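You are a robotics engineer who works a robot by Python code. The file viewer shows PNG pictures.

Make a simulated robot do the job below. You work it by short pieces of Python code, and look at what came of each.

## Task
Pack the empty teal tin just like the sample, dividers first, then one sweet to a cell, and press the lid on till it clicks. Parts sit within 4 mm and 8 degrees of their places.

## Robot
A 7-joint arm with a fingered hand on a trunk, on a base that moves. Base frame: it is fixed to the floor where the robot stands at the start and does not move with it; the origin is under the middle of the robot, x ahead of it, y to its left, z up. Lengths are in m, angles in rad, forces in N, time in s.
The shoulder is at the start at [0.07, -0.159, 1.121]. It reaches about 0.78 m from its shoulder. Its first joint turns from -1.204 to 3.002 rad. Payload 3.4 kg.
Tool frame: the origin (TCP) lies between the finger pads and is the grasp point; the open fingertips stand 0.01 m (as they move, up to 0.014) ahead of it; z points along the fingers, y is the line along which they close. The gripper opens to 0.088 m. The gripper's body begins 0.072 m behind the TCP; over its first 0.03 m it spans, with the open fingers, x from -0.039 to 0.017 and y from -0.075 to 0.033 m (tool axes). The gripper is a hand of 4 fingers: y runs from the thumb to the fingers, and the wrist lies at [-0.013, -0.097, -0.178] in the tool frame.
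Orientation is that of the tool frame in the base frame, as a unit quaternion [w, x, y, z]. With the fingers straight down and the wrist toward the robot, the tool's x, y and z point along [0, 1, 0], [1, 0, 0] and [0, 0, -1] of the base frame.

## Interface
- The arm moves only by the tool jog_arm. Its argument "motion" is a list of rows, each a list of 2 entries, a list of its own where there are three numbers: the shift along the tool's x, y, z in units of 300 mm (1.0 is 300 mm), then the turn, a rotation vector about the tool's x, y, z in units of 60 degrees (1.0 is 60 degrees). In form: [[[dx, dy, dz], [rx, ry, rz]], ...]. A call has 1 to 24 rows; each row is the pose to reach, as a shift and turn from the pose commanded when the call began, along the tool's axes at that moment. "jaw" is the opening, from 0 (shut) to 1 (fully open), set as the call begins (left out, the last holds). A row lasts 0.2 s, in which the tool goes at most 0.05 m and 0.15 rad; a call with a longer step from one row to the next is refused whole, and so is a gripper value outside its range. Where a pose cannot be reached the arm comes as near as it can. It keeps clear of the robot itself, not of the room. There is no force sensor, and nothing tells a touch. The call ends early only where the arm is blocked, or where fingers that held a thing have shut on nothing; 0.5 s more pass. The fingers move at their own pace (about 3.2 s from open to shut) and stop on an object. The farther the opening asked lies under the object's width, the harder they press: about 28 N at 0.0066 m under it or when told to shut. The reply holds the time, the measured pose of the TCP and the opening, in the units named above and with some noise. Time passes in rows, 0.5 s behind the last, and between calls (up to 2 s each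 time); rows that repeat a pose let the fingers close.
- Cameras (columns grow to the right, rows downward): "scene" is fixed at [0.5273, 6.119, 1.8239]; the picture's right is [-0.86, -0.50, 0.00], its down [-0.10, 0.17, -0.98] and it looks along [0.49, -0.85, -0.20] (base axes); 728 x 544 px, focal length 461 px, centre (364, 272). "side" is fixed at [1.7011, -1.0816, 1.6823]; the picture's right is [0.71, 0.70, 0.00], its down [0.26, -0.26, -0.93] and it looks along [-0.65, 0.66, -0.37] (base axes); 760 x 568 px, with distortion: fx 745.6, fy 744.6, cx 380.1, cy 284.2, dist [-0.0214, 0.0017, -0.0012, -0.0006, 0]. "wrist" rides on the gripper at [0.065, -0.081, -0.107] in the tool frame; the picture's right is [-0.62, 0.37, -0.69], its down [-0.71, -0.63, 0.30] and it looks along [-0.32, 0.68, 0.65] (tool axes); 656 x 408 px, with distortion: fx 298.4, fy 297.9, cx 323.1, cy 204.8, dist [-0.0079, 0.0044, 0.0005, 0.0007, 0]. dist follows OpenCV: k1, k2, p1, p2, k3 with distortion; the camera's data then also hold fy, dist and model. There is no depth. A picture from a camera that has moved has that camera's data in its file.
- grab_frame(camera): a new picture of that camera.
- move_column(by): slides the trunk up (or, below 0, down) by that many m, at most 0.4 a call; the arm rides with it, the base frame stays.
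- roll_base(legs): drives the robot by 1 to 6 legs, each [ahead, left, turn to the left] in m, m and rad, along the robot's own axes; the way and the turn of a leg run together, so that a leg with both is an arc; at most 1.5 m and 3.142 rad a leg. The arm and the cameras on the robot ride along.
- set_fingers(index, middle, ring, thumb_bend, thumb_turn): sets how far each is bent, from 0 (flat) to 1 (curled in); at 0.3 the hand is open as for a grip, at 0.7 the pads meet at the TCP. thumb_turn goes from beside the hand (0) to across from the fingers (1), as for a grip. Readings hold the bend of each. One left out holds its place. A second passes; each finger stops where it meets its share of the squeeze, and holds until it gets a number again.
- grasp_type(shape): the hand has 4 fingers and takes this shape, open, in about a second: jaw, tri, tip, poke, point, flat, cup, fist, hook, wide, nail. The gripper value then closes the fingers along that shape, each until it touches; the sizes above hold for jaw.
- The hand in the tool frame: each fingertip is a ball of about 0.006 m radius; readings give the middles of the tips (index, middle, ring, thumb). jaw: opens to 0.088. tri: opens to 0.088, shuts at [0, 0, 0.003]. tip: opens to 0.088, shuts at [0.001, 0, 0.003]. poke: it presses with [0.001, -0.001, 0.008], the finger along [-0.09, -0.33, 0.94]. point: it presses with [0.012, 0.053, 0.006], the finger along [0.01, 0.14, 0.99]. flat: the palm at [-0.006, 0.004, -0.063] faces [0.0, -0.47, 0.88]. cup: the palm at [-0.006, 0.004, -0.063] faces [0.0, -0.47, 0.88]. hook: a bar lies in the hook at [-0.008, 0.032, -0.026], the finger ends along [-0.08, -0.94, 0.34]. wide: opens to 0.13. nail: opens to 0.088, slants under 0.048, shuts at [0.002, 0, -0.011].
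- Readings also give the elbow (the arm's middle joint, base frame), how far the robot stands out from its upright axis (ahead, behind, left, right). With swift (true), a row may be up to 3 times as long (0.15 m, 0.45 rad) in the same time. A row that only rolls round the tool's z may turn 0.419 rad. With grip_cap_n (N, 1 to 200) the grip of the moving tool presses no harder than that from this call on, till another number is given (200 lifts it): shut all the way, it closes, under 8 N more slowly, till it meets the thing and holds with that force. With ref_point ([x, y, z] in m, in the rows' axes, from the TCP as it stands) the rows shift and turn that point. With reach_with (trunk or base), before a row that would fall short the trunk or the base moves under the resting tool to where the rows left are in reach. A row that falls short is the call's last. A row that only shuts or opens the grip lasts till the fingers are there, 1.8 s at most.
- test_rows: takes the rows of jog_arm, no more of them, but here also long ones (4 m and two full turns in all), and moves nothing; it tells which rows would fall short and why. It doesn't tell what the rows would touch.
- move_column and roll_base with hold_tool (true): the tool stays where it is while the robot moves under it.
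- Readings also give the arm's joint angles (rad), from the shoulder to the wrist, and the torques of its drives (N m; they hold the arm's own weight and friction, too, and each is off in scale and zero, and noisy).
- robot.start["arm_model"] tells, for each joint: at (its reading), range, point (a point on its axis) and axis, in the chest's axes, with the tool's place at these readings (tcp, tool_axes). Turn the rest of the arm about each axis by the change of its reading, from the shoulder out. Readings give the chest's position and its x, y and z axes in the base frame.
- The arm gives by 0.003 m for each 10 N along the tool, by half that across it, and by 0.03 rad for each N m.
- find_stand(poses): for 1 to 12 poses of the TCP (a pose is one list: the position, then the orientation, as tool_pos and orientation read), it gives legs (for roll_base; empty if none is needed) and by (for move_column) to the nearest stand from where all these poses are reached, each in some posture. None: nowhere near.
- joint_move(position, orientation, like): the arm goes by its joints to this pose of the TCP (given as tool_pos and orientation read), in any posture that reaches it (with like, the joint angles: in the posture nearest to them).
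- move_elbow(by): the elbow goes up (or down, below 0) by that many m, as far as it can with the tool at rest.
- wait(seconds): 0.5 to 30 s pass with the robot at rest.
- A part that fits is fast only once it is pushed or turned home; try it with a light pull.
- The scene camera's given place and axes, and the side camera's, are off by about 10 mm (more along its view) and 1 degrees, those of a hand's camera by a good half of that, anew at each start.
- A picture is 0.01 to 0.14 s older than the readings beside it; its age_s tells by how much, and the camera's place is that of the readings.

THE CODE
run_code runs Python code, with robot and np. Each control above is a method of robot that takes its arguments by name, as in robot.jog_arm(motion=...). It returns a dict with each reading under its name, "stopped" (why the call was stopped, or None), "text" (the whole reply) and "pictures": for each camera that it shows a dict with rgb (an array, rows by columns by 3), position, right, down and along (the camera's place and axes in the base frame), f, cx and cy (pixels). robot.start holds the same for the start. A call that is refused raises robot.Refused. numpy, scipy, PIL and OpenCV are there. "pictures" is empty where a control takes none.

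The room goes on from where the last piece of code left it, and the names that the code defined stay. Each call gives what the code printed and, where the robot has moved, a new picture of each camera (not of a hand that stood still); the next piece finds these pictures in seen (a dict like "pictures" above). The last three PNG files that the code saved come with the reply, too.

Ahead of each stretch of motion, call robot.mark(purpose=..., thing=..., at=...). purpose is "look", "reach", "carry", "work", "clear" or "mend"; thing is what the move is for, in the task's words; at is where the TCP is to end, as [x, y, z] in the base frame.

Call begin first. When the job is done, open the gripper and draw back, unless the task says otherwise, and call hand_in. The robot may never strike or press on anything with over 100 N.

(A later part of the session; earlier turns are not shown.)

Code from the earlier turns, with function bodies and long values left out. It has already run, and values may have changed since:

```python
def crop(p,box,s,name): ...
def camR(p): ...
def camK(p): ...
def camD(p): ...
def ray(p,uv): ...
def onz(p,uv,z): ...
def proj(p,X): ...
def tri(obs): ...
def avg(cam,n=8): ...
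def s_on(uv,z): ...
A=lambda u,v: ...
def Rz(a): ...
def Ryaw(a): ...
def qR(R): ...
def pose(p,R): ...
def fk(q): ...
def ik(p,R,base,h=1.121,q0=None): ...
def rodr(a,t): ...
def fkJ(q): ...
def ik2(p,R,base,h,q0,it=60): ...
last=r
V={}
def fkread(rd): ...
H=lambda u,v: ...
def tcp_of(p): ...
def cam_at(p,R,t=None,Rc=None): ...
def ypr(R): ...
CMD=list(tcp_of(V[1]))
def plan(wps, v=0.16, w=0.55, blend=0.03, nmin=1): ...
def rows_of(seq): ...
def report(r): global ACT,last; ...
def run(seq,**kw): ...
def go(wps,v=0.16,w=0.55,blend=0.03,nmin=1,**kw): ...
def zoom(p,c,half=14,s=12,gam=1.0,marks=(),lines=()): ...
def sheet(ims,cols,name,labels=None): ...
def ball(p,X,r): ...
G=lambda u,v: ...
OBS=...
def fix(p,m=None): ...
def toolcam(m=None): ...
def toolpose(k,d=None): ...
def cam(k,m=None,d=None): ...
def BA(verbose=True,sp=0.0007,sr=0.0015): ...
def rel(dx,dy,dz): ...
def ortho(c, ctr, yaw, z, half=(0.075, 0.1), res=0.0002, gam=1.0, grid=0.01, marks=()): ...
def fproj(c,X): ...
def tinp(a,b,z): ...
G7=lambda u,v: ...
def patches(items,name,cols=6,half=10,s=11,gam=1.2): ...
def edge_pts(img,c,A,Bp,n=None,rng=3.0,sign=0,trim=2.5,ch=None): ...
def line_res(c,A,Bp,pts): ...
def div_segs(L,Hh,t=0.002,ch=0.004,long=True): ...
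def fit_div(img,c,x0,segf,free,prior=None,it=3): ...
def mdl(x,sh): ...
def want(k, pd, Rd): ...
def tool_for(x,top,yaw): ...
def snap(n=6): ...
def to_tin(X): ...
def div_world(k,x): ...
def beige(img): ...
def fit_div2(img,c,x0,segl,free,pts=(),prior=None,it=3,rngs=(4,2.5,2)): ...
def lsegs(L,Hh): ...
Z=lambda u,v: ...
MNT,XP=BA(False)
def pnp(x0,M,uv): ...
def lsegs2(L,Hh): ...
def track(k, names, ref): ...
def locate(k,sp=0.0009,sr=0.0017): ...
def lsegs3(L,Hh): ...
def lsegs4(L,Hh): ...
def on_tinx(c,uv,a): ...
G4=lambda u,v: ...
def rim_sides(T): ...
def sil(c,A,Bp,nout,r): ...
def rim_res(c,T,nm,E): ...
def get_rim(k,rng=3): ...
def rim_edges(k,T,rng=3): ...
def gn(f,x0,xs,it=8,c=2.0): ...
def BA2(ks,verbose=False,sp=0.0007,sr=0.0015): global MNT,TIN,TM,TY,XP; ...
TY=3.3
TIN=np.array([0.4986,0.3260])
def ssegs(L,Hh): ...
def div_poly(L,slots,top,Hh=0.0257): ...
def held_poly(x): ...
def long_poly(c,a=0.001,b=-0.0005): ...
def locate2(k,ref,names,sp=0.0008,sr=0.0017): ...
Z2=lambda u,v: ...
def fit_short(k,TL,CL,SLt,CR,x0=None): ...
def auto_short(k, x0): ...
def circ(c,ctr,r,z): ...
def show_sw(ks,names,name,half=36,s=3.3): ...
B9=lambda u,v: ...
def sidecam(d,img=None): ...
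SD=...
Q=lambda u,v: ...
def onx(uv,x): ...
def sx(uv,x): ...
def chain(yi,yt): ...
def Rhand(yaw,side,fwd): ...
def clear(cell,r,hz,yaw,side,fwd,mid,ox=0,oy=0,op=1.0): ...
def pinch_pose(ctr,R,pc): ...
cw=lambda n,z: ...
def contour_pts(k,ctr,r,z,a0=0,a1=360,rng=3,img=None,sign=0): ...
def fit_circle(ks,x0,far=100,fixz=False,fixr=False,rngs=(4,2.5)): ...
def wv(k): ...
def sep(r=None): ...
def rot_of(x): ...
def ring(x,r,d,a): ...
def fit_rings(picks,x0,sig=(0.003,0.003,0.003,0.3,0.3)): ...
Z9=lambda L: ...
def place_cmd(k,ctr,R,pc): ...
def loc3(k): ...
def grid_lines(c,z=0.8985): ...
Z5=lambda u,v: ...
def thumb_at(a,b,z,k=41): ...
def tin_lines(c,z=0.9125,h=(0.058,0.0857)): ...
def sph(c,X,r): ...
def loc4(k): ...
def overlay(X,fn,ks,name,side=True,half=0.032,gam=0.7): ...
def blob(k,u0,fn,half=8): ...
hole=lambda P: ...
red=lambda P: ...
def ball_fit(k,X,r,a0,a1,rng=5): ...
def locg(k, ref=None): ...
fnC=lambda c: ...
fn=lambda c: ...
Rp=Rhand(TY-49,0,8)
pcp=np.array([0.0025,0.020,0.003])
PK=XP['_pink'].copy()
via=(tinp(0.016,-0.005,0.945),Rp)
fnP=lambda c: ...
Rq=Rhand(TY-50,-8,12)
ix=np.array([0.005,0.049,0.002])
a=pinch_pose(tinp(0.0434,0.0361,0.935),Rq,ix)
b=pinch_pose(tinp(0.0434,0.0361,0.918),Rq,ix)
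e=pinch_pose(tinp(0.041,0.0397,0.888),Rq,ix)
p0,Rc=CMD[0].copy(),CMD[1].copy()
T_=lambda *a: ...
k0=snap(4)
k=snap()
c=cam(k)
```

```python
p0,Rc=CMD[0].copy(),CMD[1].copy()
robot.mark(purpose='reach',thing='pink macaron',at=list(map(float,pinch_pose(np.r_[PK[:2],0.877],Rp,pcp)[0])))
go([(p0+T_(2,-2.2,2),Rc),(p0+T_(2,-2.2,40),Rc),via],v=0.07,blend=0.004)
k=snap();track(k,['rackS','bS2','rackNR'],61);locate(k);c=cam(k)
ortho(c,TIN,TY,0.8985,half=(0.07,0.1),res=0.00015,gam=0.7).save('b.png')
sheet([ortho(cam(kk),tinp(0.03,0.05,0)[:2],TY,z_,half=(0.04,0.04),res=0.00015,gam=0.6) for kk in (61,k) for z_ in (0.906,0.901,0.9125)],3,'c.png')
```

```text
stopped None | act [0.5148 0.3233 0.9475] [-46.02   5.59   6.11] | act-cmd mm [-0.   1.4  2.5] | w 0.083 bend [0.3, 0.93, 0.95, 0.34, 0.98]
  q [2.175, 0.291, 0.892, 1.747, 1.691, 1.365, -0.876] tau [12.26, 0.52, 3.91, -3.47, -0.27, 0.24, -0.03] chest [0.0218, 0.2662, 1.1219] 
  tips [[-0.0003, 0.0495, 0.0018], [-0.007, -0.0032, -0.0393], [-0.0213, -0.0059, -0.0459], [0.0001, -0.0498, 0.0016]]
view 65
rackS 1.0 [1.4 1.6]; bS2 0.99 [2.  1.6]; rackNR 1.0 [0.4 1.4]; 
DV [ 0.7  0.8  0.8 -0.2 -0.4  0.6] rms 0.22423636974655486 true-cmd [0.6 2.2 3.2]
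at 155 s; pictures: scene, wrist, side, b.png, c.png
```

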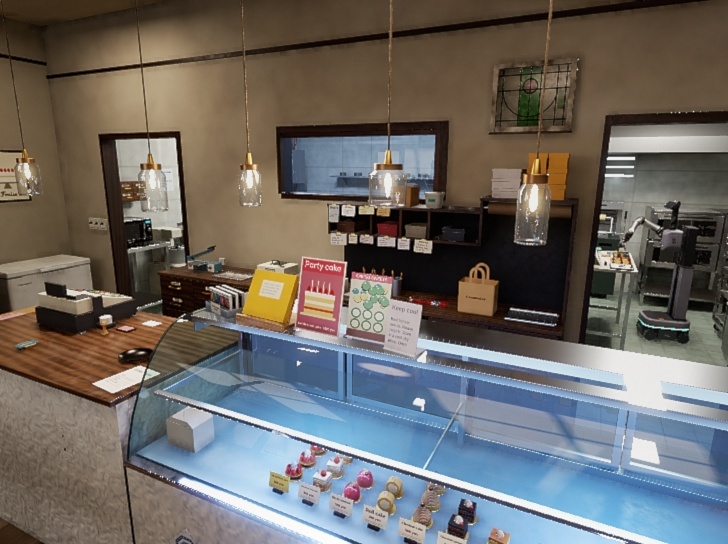

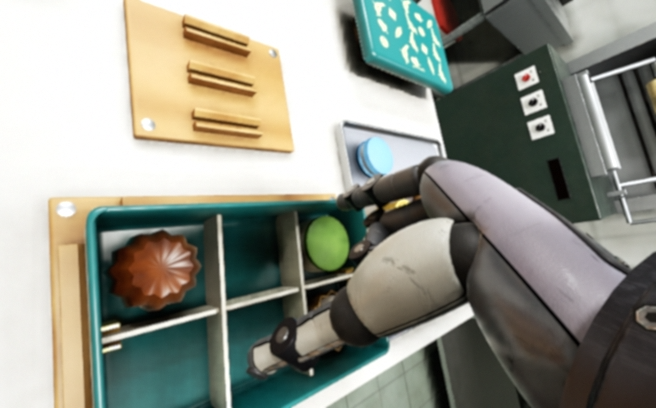

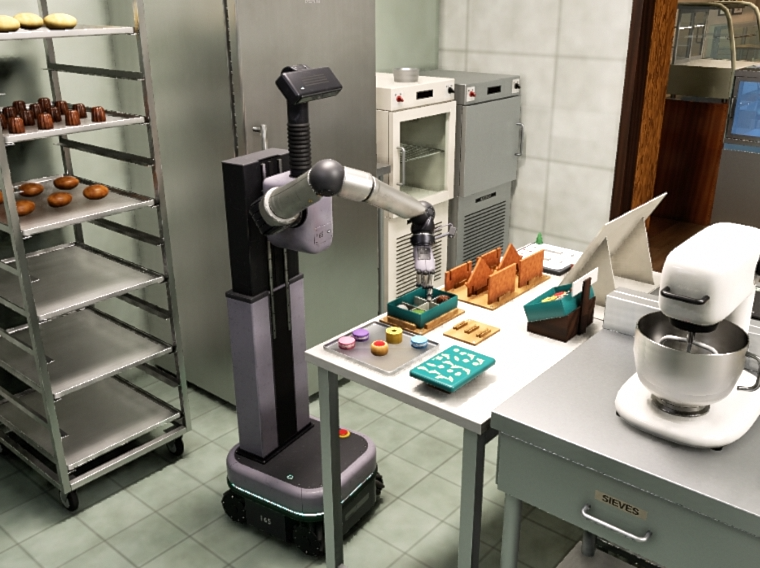

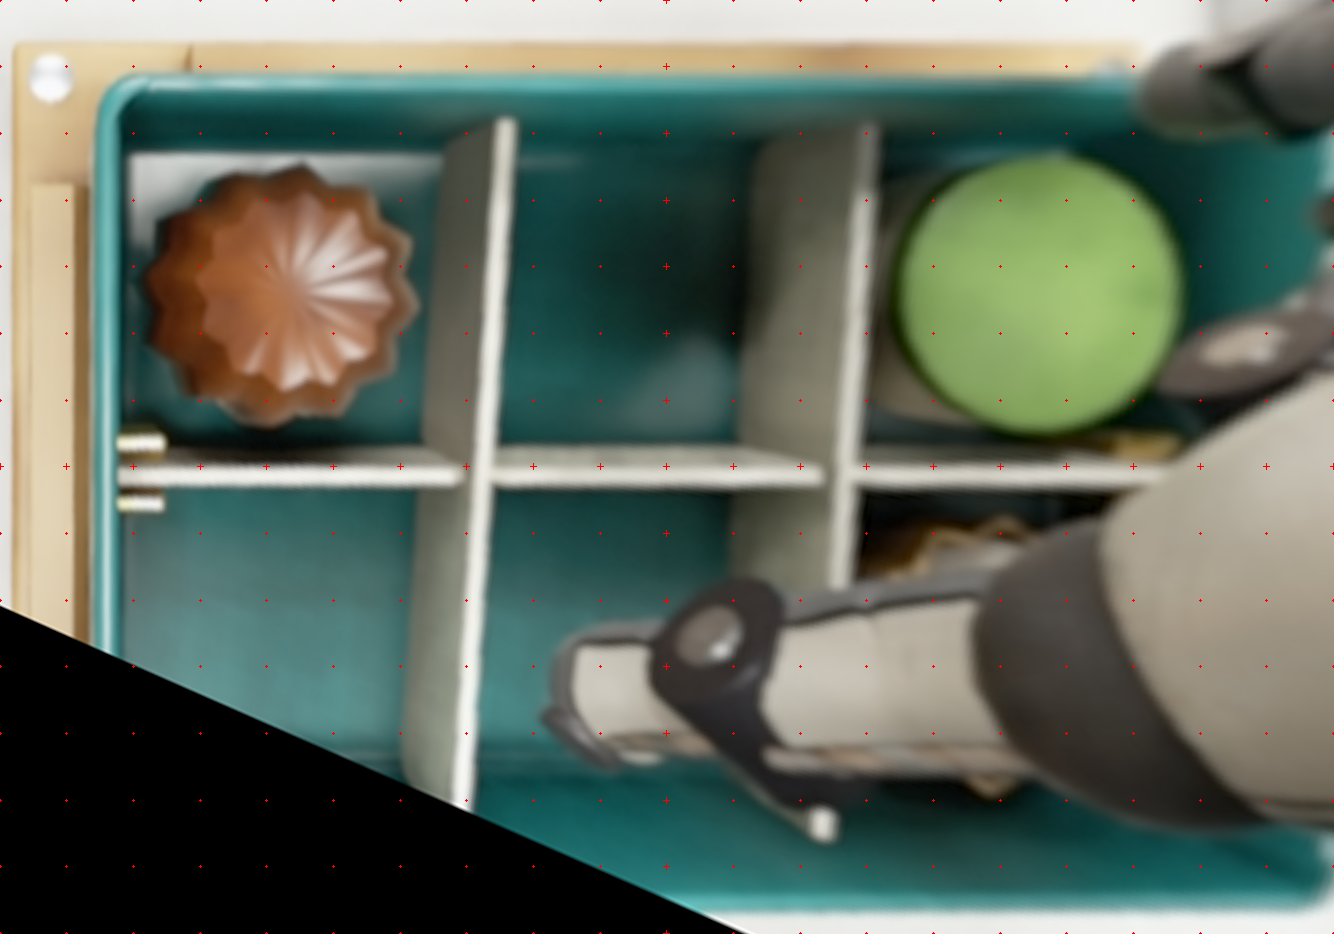

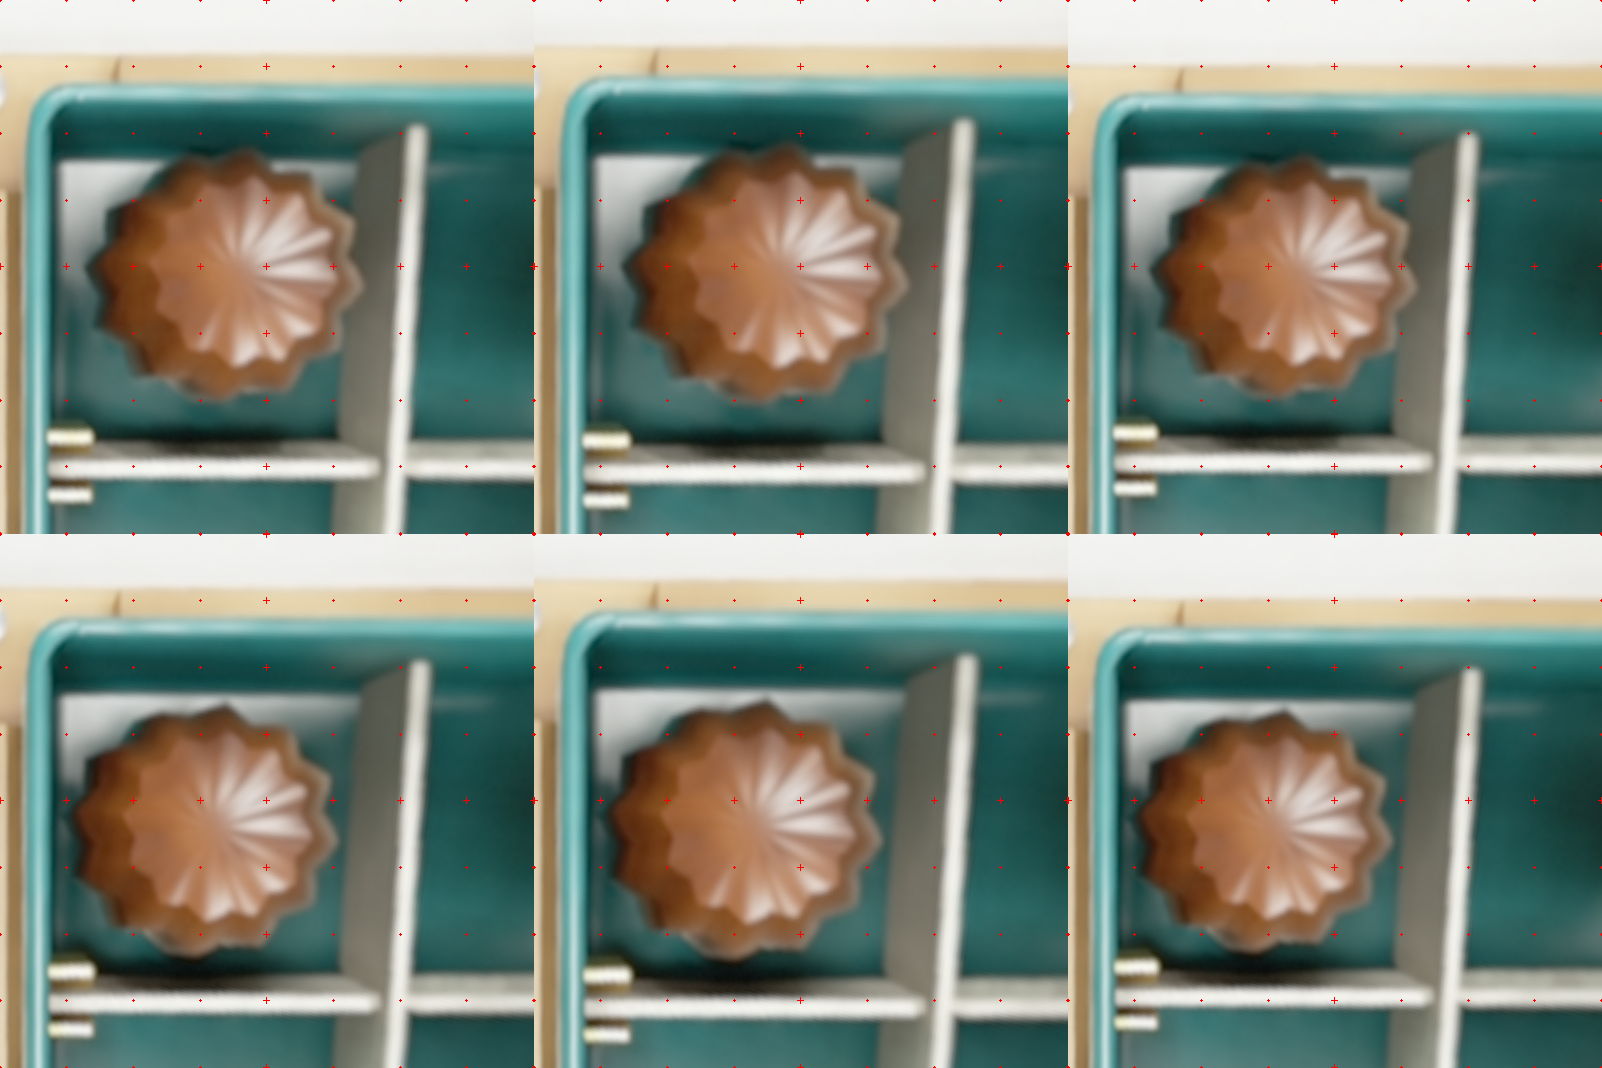

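```python
ortho(cam(1),(0.51,0.07),0,0.873,half=(0.085,0.085),res=0.0002,gam=0.9).save('a.png')
for ks in ([1],[1,43,46]):
    print(fit_circle(ks,[0.4885,0.0495,0.883,0.0205],far=180 if len(ks)==1 else 100,fixz=len(ks)==1))
BL_=XP['_blue']
fnB=lambda c:[circ(c,BL_,0.0205,0.8665),circ(c,BL_,0.0205,0.8815),circ(c,BL_,0.001,0.884)]
overlay(BL_-(0,0,0.01),fnB,[43,46,47,51,53,64,65],'b.png')
```

```text
(array([0.4874, 0.0513, 0.883 , 0.0209]), 0.15)
(array([0.4885, 0.0508, 0.886 , 0.0196]), 1.08)
at 155 s; pictures: a.png, b.png
```

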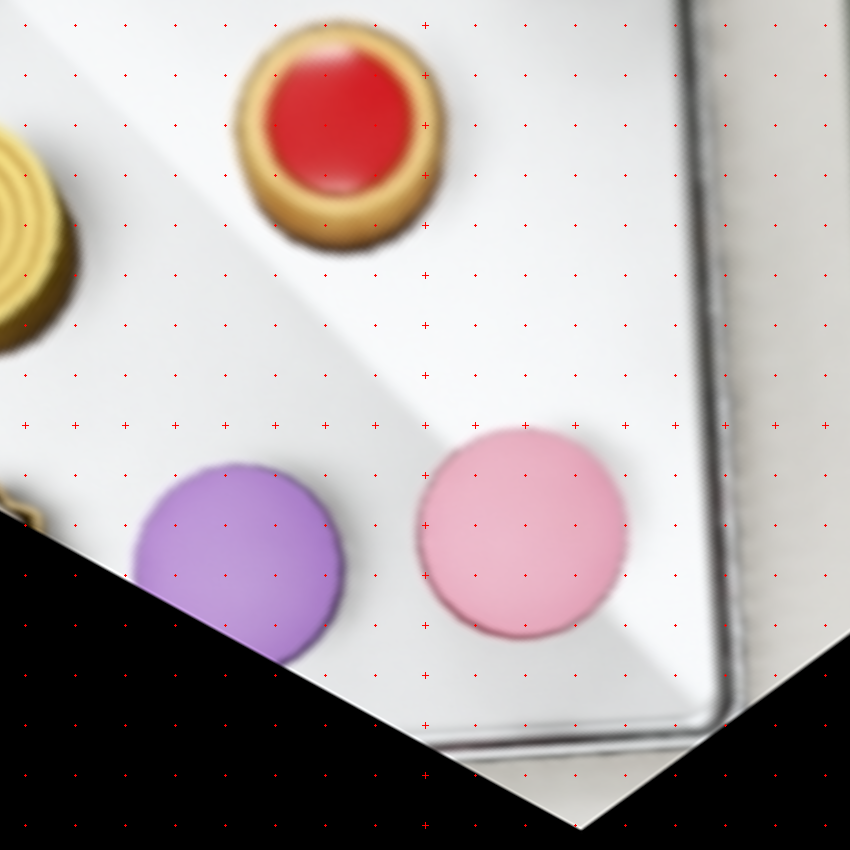

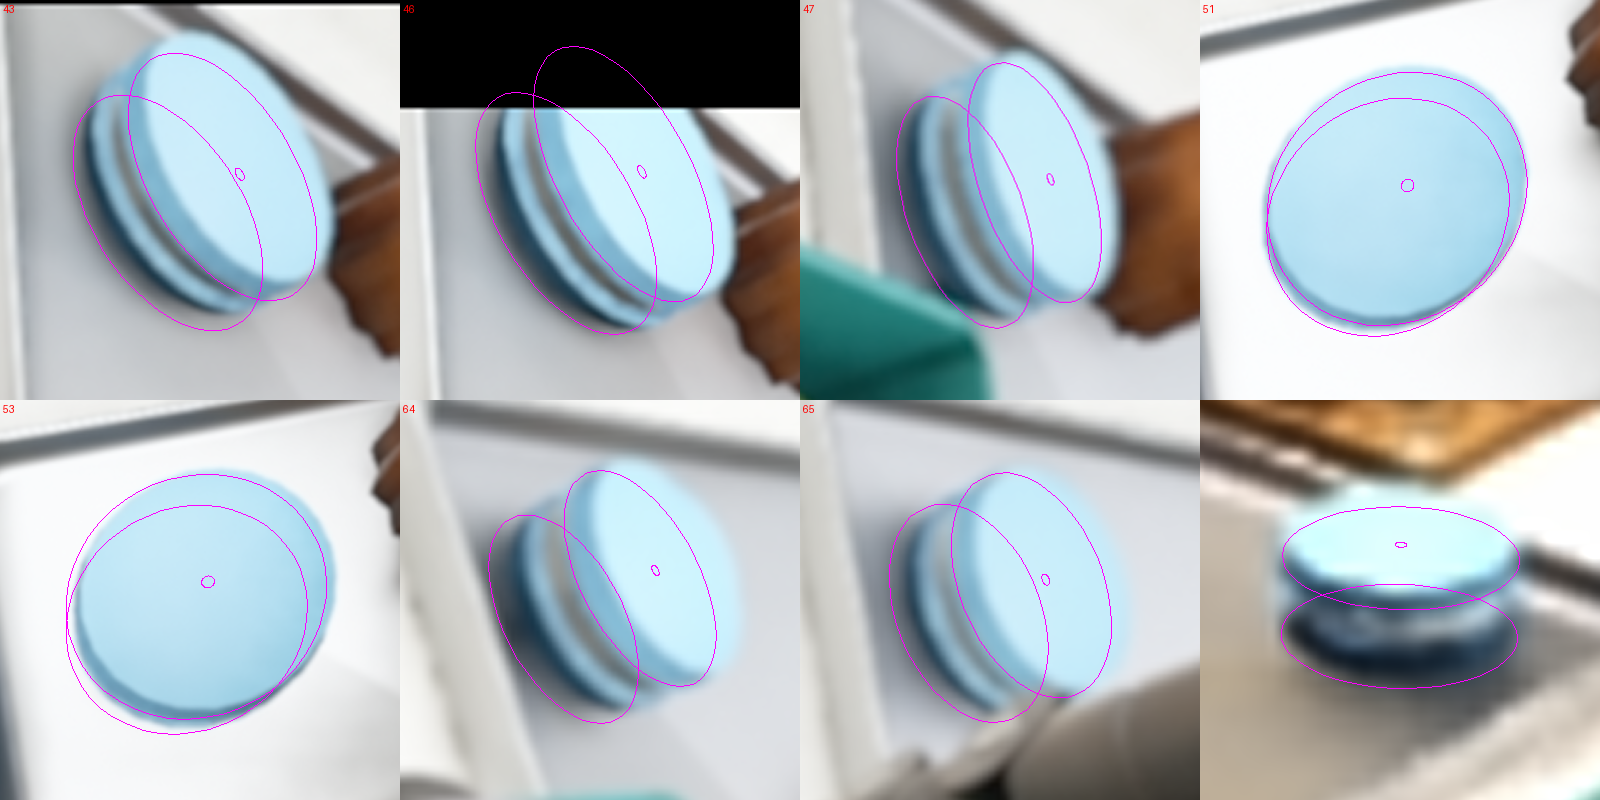

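```python
PK=np.array([0.4880,0.0510,0.879]);pcp=np.array([0.0025,0.0215,0.003])
pre=pinch_pose(np.r_[PK[:2],0.903],Rp,pcp)
go([(pre[0]+(0.005,0.06,0.035),Rp),(pre[0]+(0,0,0.015),Rp),pre],v=0.14,blend=0.012)
r=robot.set_fingers(index=0.29,thumb_bend=0.625,thumb_turn=1.0);report(r);print(sep())
k=snap();c=cam(k);t,R=toolpose(k)
print(wv(k), t+R@pcp)
S=avg('side',6);cs=sidecam(SD,S)
fnP=lambda c:[circ(c,PK,0.0207,0.869),circ(c,PK,0.0207,0.886)]
zoom(V[k],proj(c,PK),(90,85),6,0.8,lines=fnP(c)+[sph(c,wv(k)[0],0.006),sph(c,wv(k)[3],0.006)]).save('a.png')
zoom(cs,proj(cs,PK+(0,0,0.02)),24,18,0.8,lines=fnP(cs)+[sph(cs,wv(k)[0],0.006),sph(cs,wv(k)[3],0.006)]).save('c.png')
```

```text
stopped None | act [0.4714 0.0644 0.9093] [-45.99   5.59   5.98] | act-cmd mm [-0.3  2.   2.4] | w 0.083 bend [0.3, 0.93, 0.95, 0.34, 0.98]
  q [2.649, 1.229, 0.3, 2.276, 1.168, 1.374, -1.176] tau [6.22, -7.12, 4.62, -1.85, -0.35, 0.1, 0.07] chest [0.0201, 0.2658, 1.1208] 
  tips [[-0.0003, 0.0495, 0.0018], [-0.007, -0.0032, -0.0393], [-0.0213, -0.0059, -0.0459], [0.0001, -0.0498, 0.0016]]
stopped None | act [0.4714 0.0645 0.9093] [-46.03   5.57   5.96] | act-cmd mm [-0.2  2.1  2.5] | w 0.0553 bend [0.28, 0.93, 0.95, 0.42, 1.0]
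  q [2.648, 1.229, 0.3, 2.274, 1.169, 1.374, -1.175] tau [6.76, -6.63, 4.74, -1.53, -0.27, 0.17, 0.03] chest [0.0201, 0.2658, 1.1208] 
  tips [[0.0054, 0.0523, 0.0009], [-0.007, -0.0032, -0.0393], [-0.0213, -0.0059, -0.0459], [-0.0007, -0.018, 0.0032]]
(np.float64(0.0706016288763935), array([0.0024, 0.0171, 0.0021]))
view 66
[[0.5113 0.0313 0.901 ]
 [0.468  0.0578 0.9487]
 [0.4565 0.0491 0.9555]
 [0.4582 0.0771 0.9087]] [0.4878 0.0513 0.9033]
at 160 s; pictures: scene, wrist, side, a.png, c.png
```

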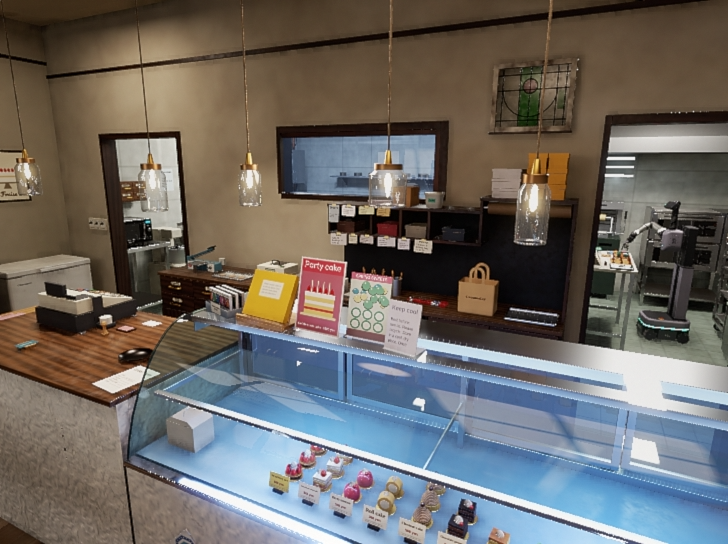

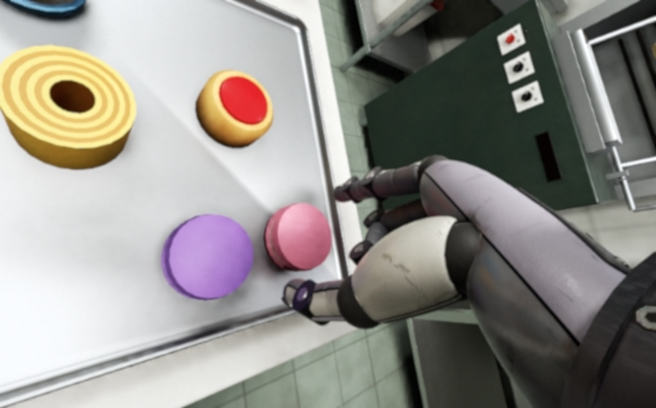

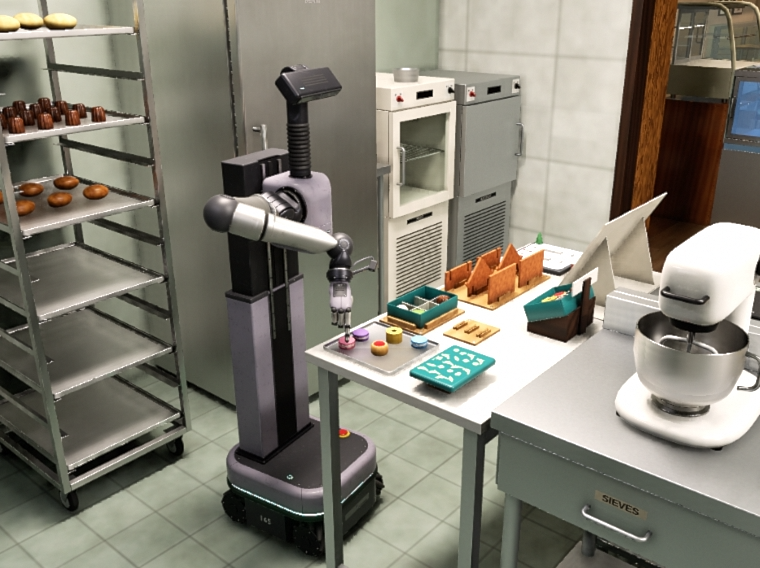

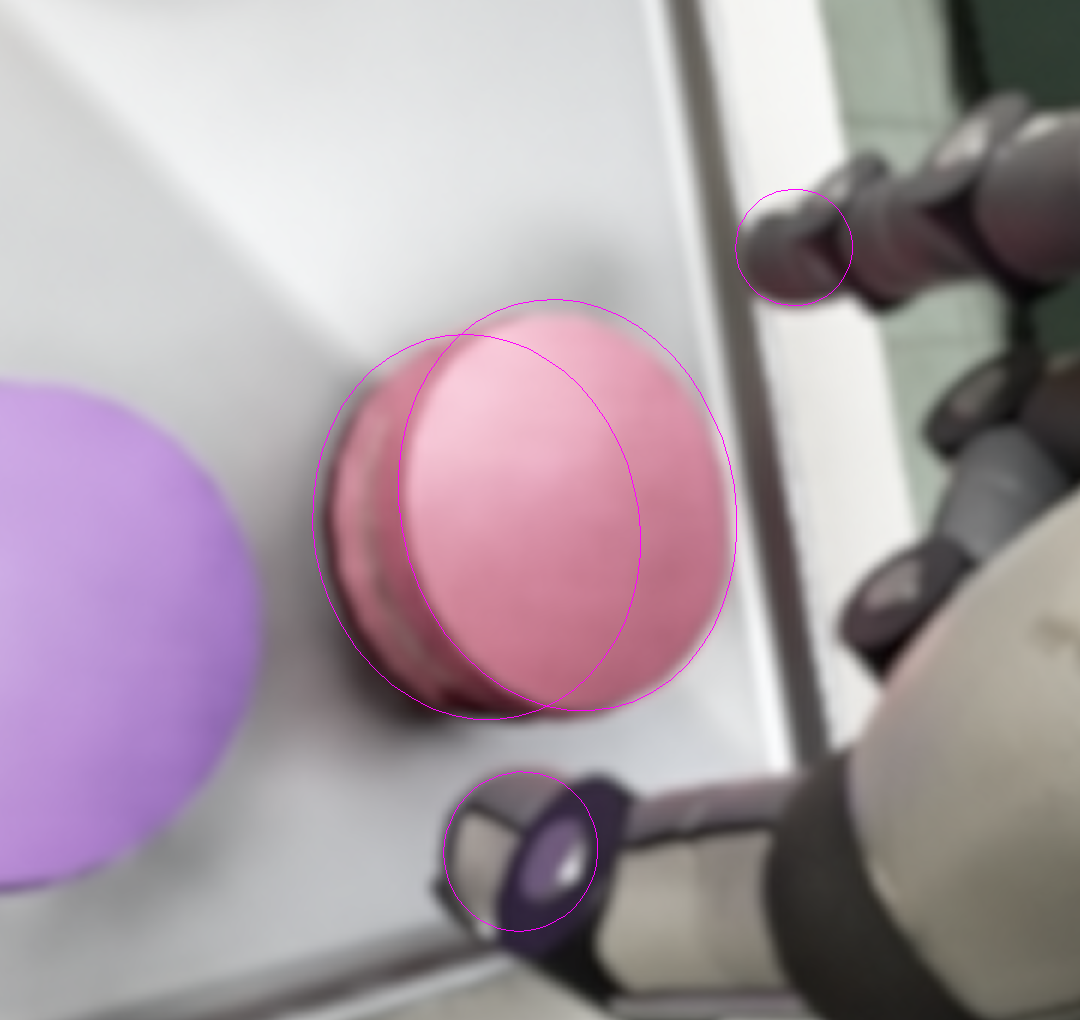

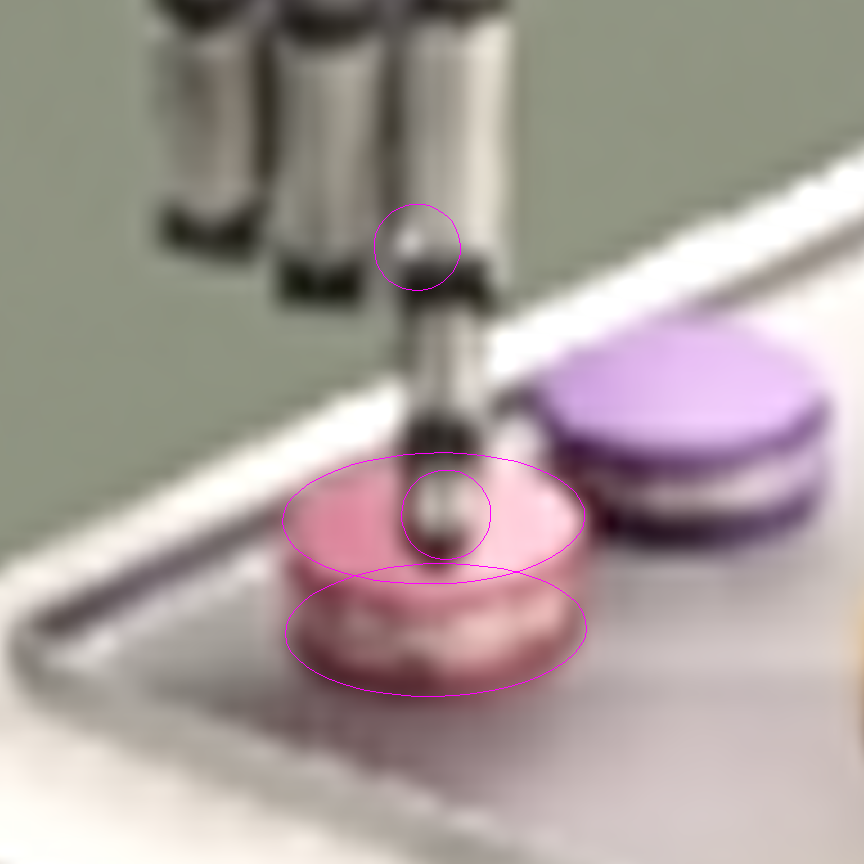

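```python
go([(CMD[0]+(0.0003,0.0003,-0.0245),CMD[1])],v=0.05)
k0=snap(3);t,R=toolpose(k0);print(t+R@pcp)
r=robot.set_fingers(index=0.405,thumb_bend=0.68,thumb_turn=1.0);report(r);print(sep())
k=snap();c=cam(k)
print(wv(k))
S=avg('side',6);cs=sidecam(SD,S)
sheet([zoom(V[kk],(325,226),(65,65),6,0.8,lines=fnP(cam(kk))) for kk in (k0,k)],2,'a.png')
zoom(cs,proj(cs,PK+(0,0,0.02)),24,18,0.8,lines=fnP(cs)+[sph(cs,wv(k)[0],0.006),sph(cs,wv(k)[3],0.006)]).save('c.png')
```

```text
stopped None | act [0.4703 0.0646 0.8841] [-46.07   5.5    5.97] | act-cmd mm [-1.7  1.9  1.7] | w 0.0544 bend [0.28, 0.93, 0.95, 0.43, 1.0]
  q [2.555, 1.201, 0.293, 2.267, 1.105, 1.311, -1.11] tau [6.39, -6.74, 4.58, -1.4, -0.35, 0.12, 0.06] chest [0.0201, 0.2658, 1.1208] 
  tips [[0.0054, 0.0523, 0.0009], [-0.007, -0.0032, -0.0393], [-0.0213, -0.0059, -0.0459], [-0.0005, -0.0167, 0.0024]]
view 67
[0.4866 0.0514 0.8781]
stopped None | act [0.4703 0.0648 0.8841] [-46.07   5.51   5.97] | act-cmd mm [-1.7  2.1  1.8] | w 0.0448 bend [0.28, 0.93, 0.95, 0.69, 1.0]
  q [2.555, 1.201, 0.293, 2.267, 1.105, 1.311, -1.11] tau [6.99, -6.16, 4.63, -1.43, -0.26, 0.2, 0.02] chest [0.0201, 0.2659, 1.1208] 
  tips [[0.0063, 0.0525, 0.0009], [-0.007, -0.0032, -0.0393], [-0.0213, -0.0059, -0.0459], [0.0002, -0.0064, 0.0015]]
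(np.float64(0.05921807156603464), array([0.0032, 0.023 , 0.0012]))
view 68
[[0.511  0.0321 0.8758]
 [0.4668 0.0581 0.9234]
 [0.4553 0.0494 0.9303]
 [0.4658 0.0696 0.8835]]
at 162 s; pictures: scene, wrist, side, a.png, c.png
```

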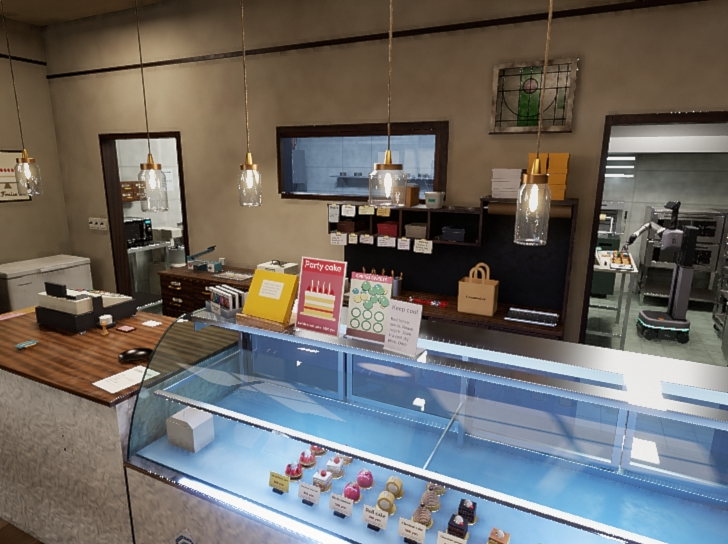

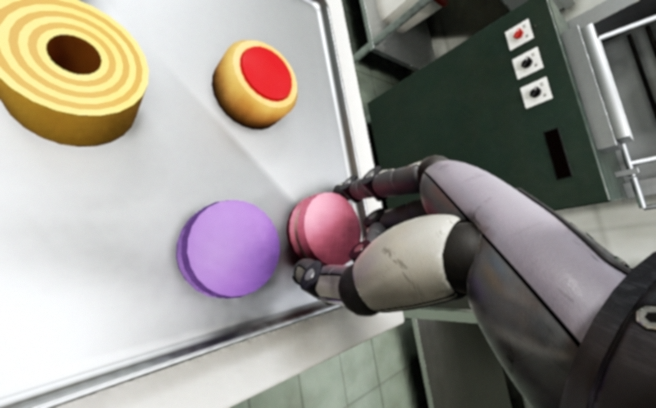

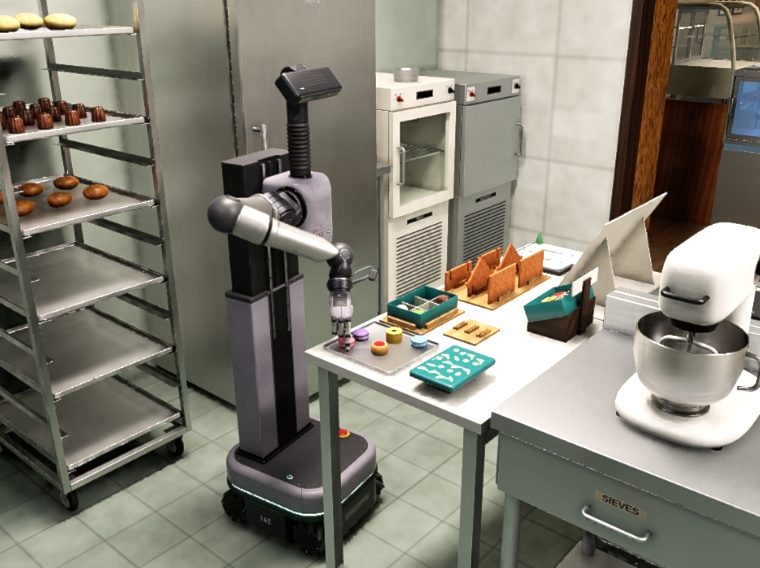

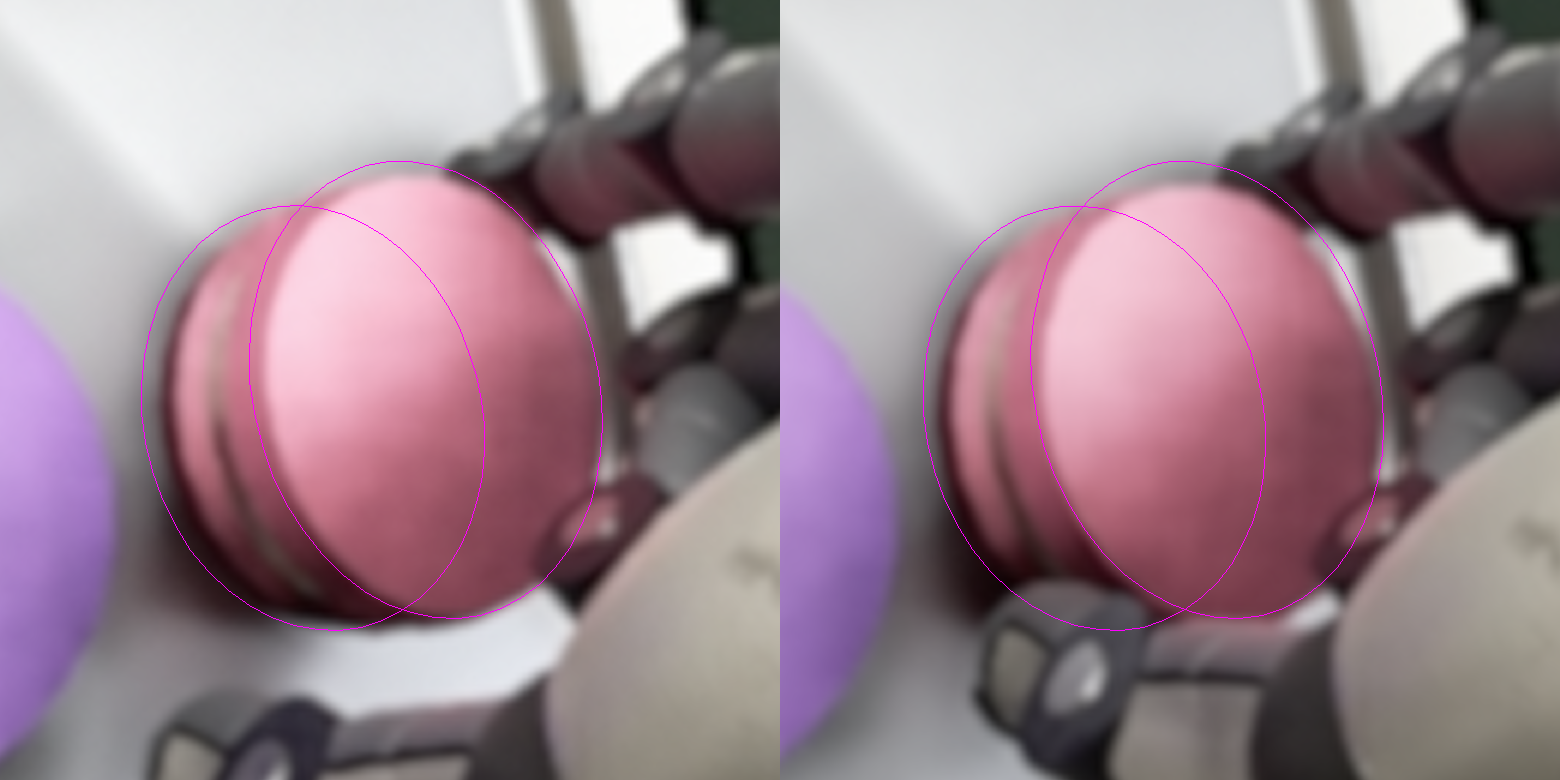

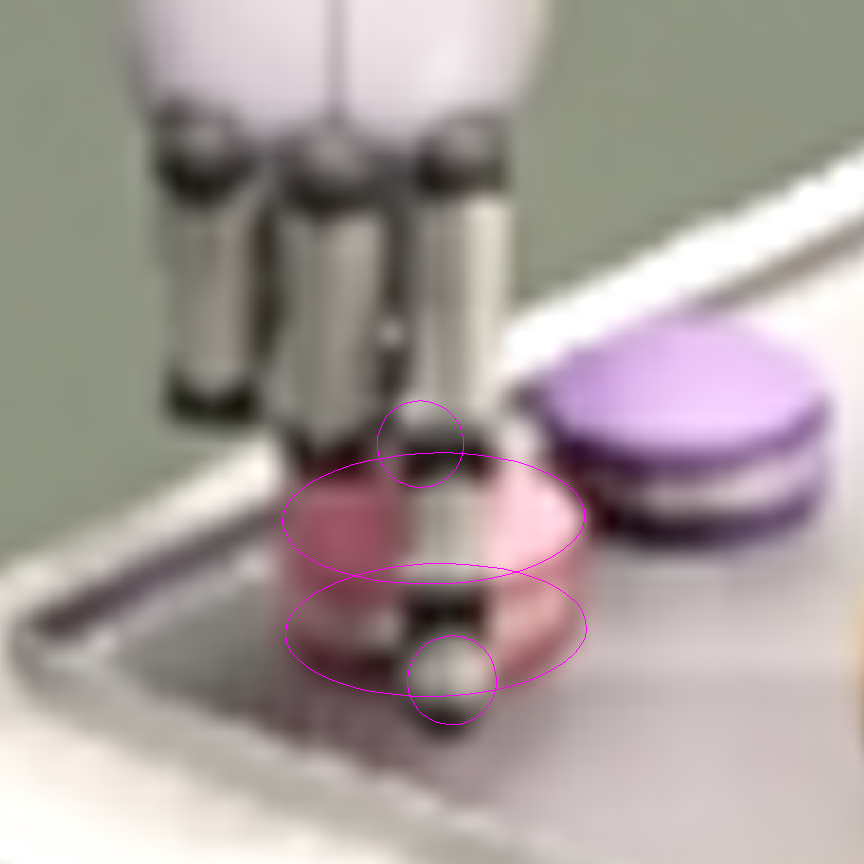

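```python
g_=robot.grab_frame(camera='wrist');print(g_['text'][:600])
k=snap(4)
sheet([zoom(V[kk],(325,226),(65,65),6,0.8,lines=fnP(cam(kk))) for kk in (k-1,k)],2,'a.png')
```

```text
taken
view 69
at 162 s; pictures: a.png
```

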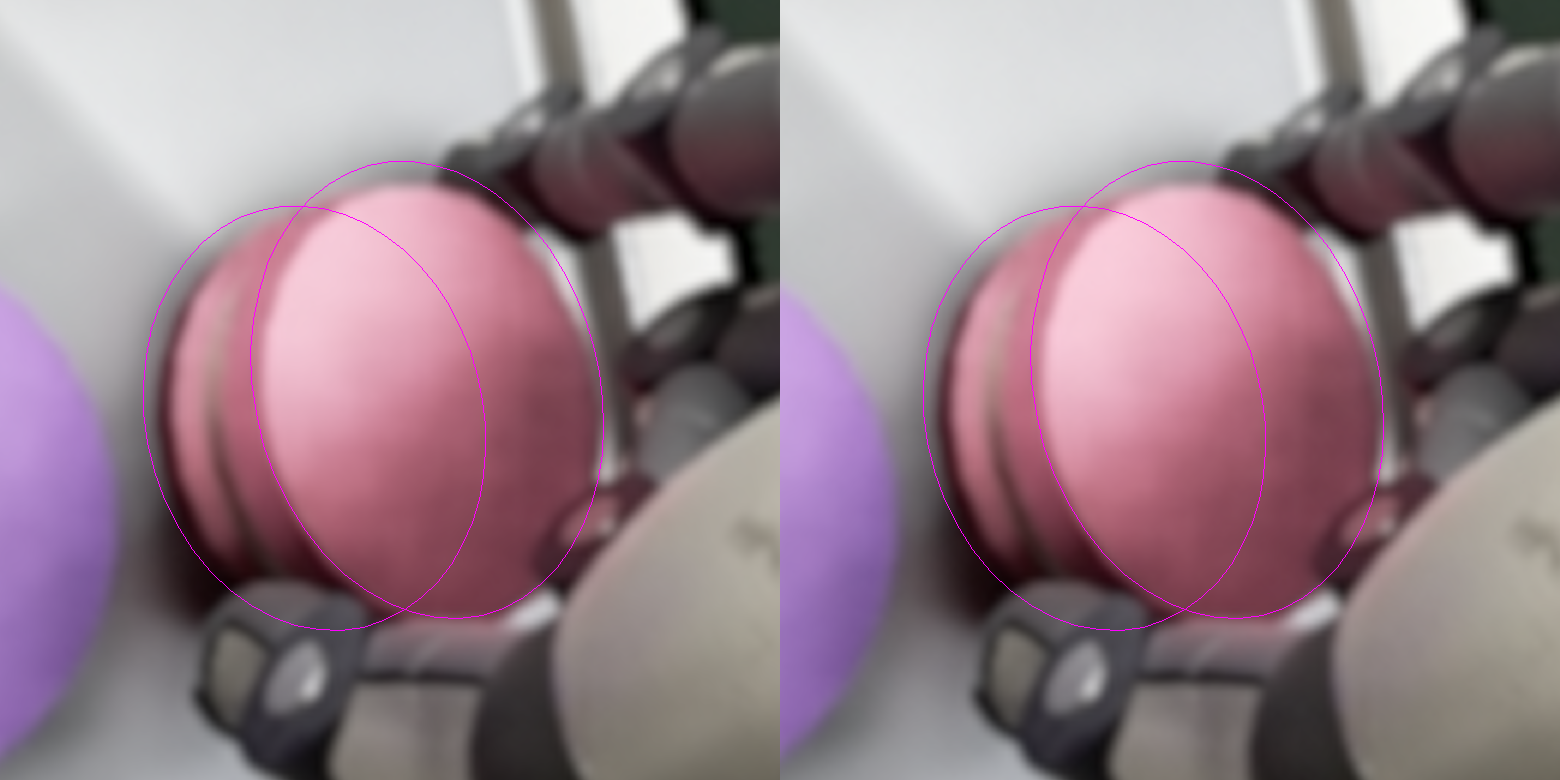

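```python
r=robot.set_fingers(index=0.40,thumb_turn=1.0);report(r);print(sep())
k=snap();c=cam(k)
print(wv(k))
S=avg('side',6);cs=sidecam(SD,S)
sheet([zoom(V[kk],(325,226),(65,65),6,0.8,lines=fnP(cam(kk))) for kk in (k-1,k)],2,'a.png')
zoom(cs,proj(cs,PK+(0,0,0.02)),24,18,0.8,lines=fnP(cs)+[sph(cs,wv(k)[0],0.006),sph(cs,wv(k)[3],0.006)]).save('c.png')
```

```text
stopped None | act [0.4703 0.0648 0.8841] [-46.07   5.52   5.97] | act-cmd mm [-1.7  2.1  1.7] | w 0.0369 bend [0.36, 0.93, 0.95, 0.68, 1.0]
  q [2.553, 1.201, 0.293, 2.267, 1.105, 1.311, -1.11] tau [6.91, -6.26, 4.63, -1.32, -0.25, 0.23, 0.03] chest [0.0201, 0.2659, 1.1208] 
  tips [[0.0049, 0.044, 0.0032], [-0.007, -0.0032, -0.0393], [-0.0213, -0.0059, -0.0459], [-0.0002, -0.0078, 0.0023]]
(np.float64(0.05205823662015455), array([0.0024, 0.0181, 0.0027]))
view 70
[[0.5038 0.0373 0.8747]
 [0.4668 0.0581 0.9234]
 [0.4553 0.0494 0.9303]
 [0.4645 0.0704 0.8829]]
at 164 s; pictures: scene, wrist, side, a.png, c.png
```

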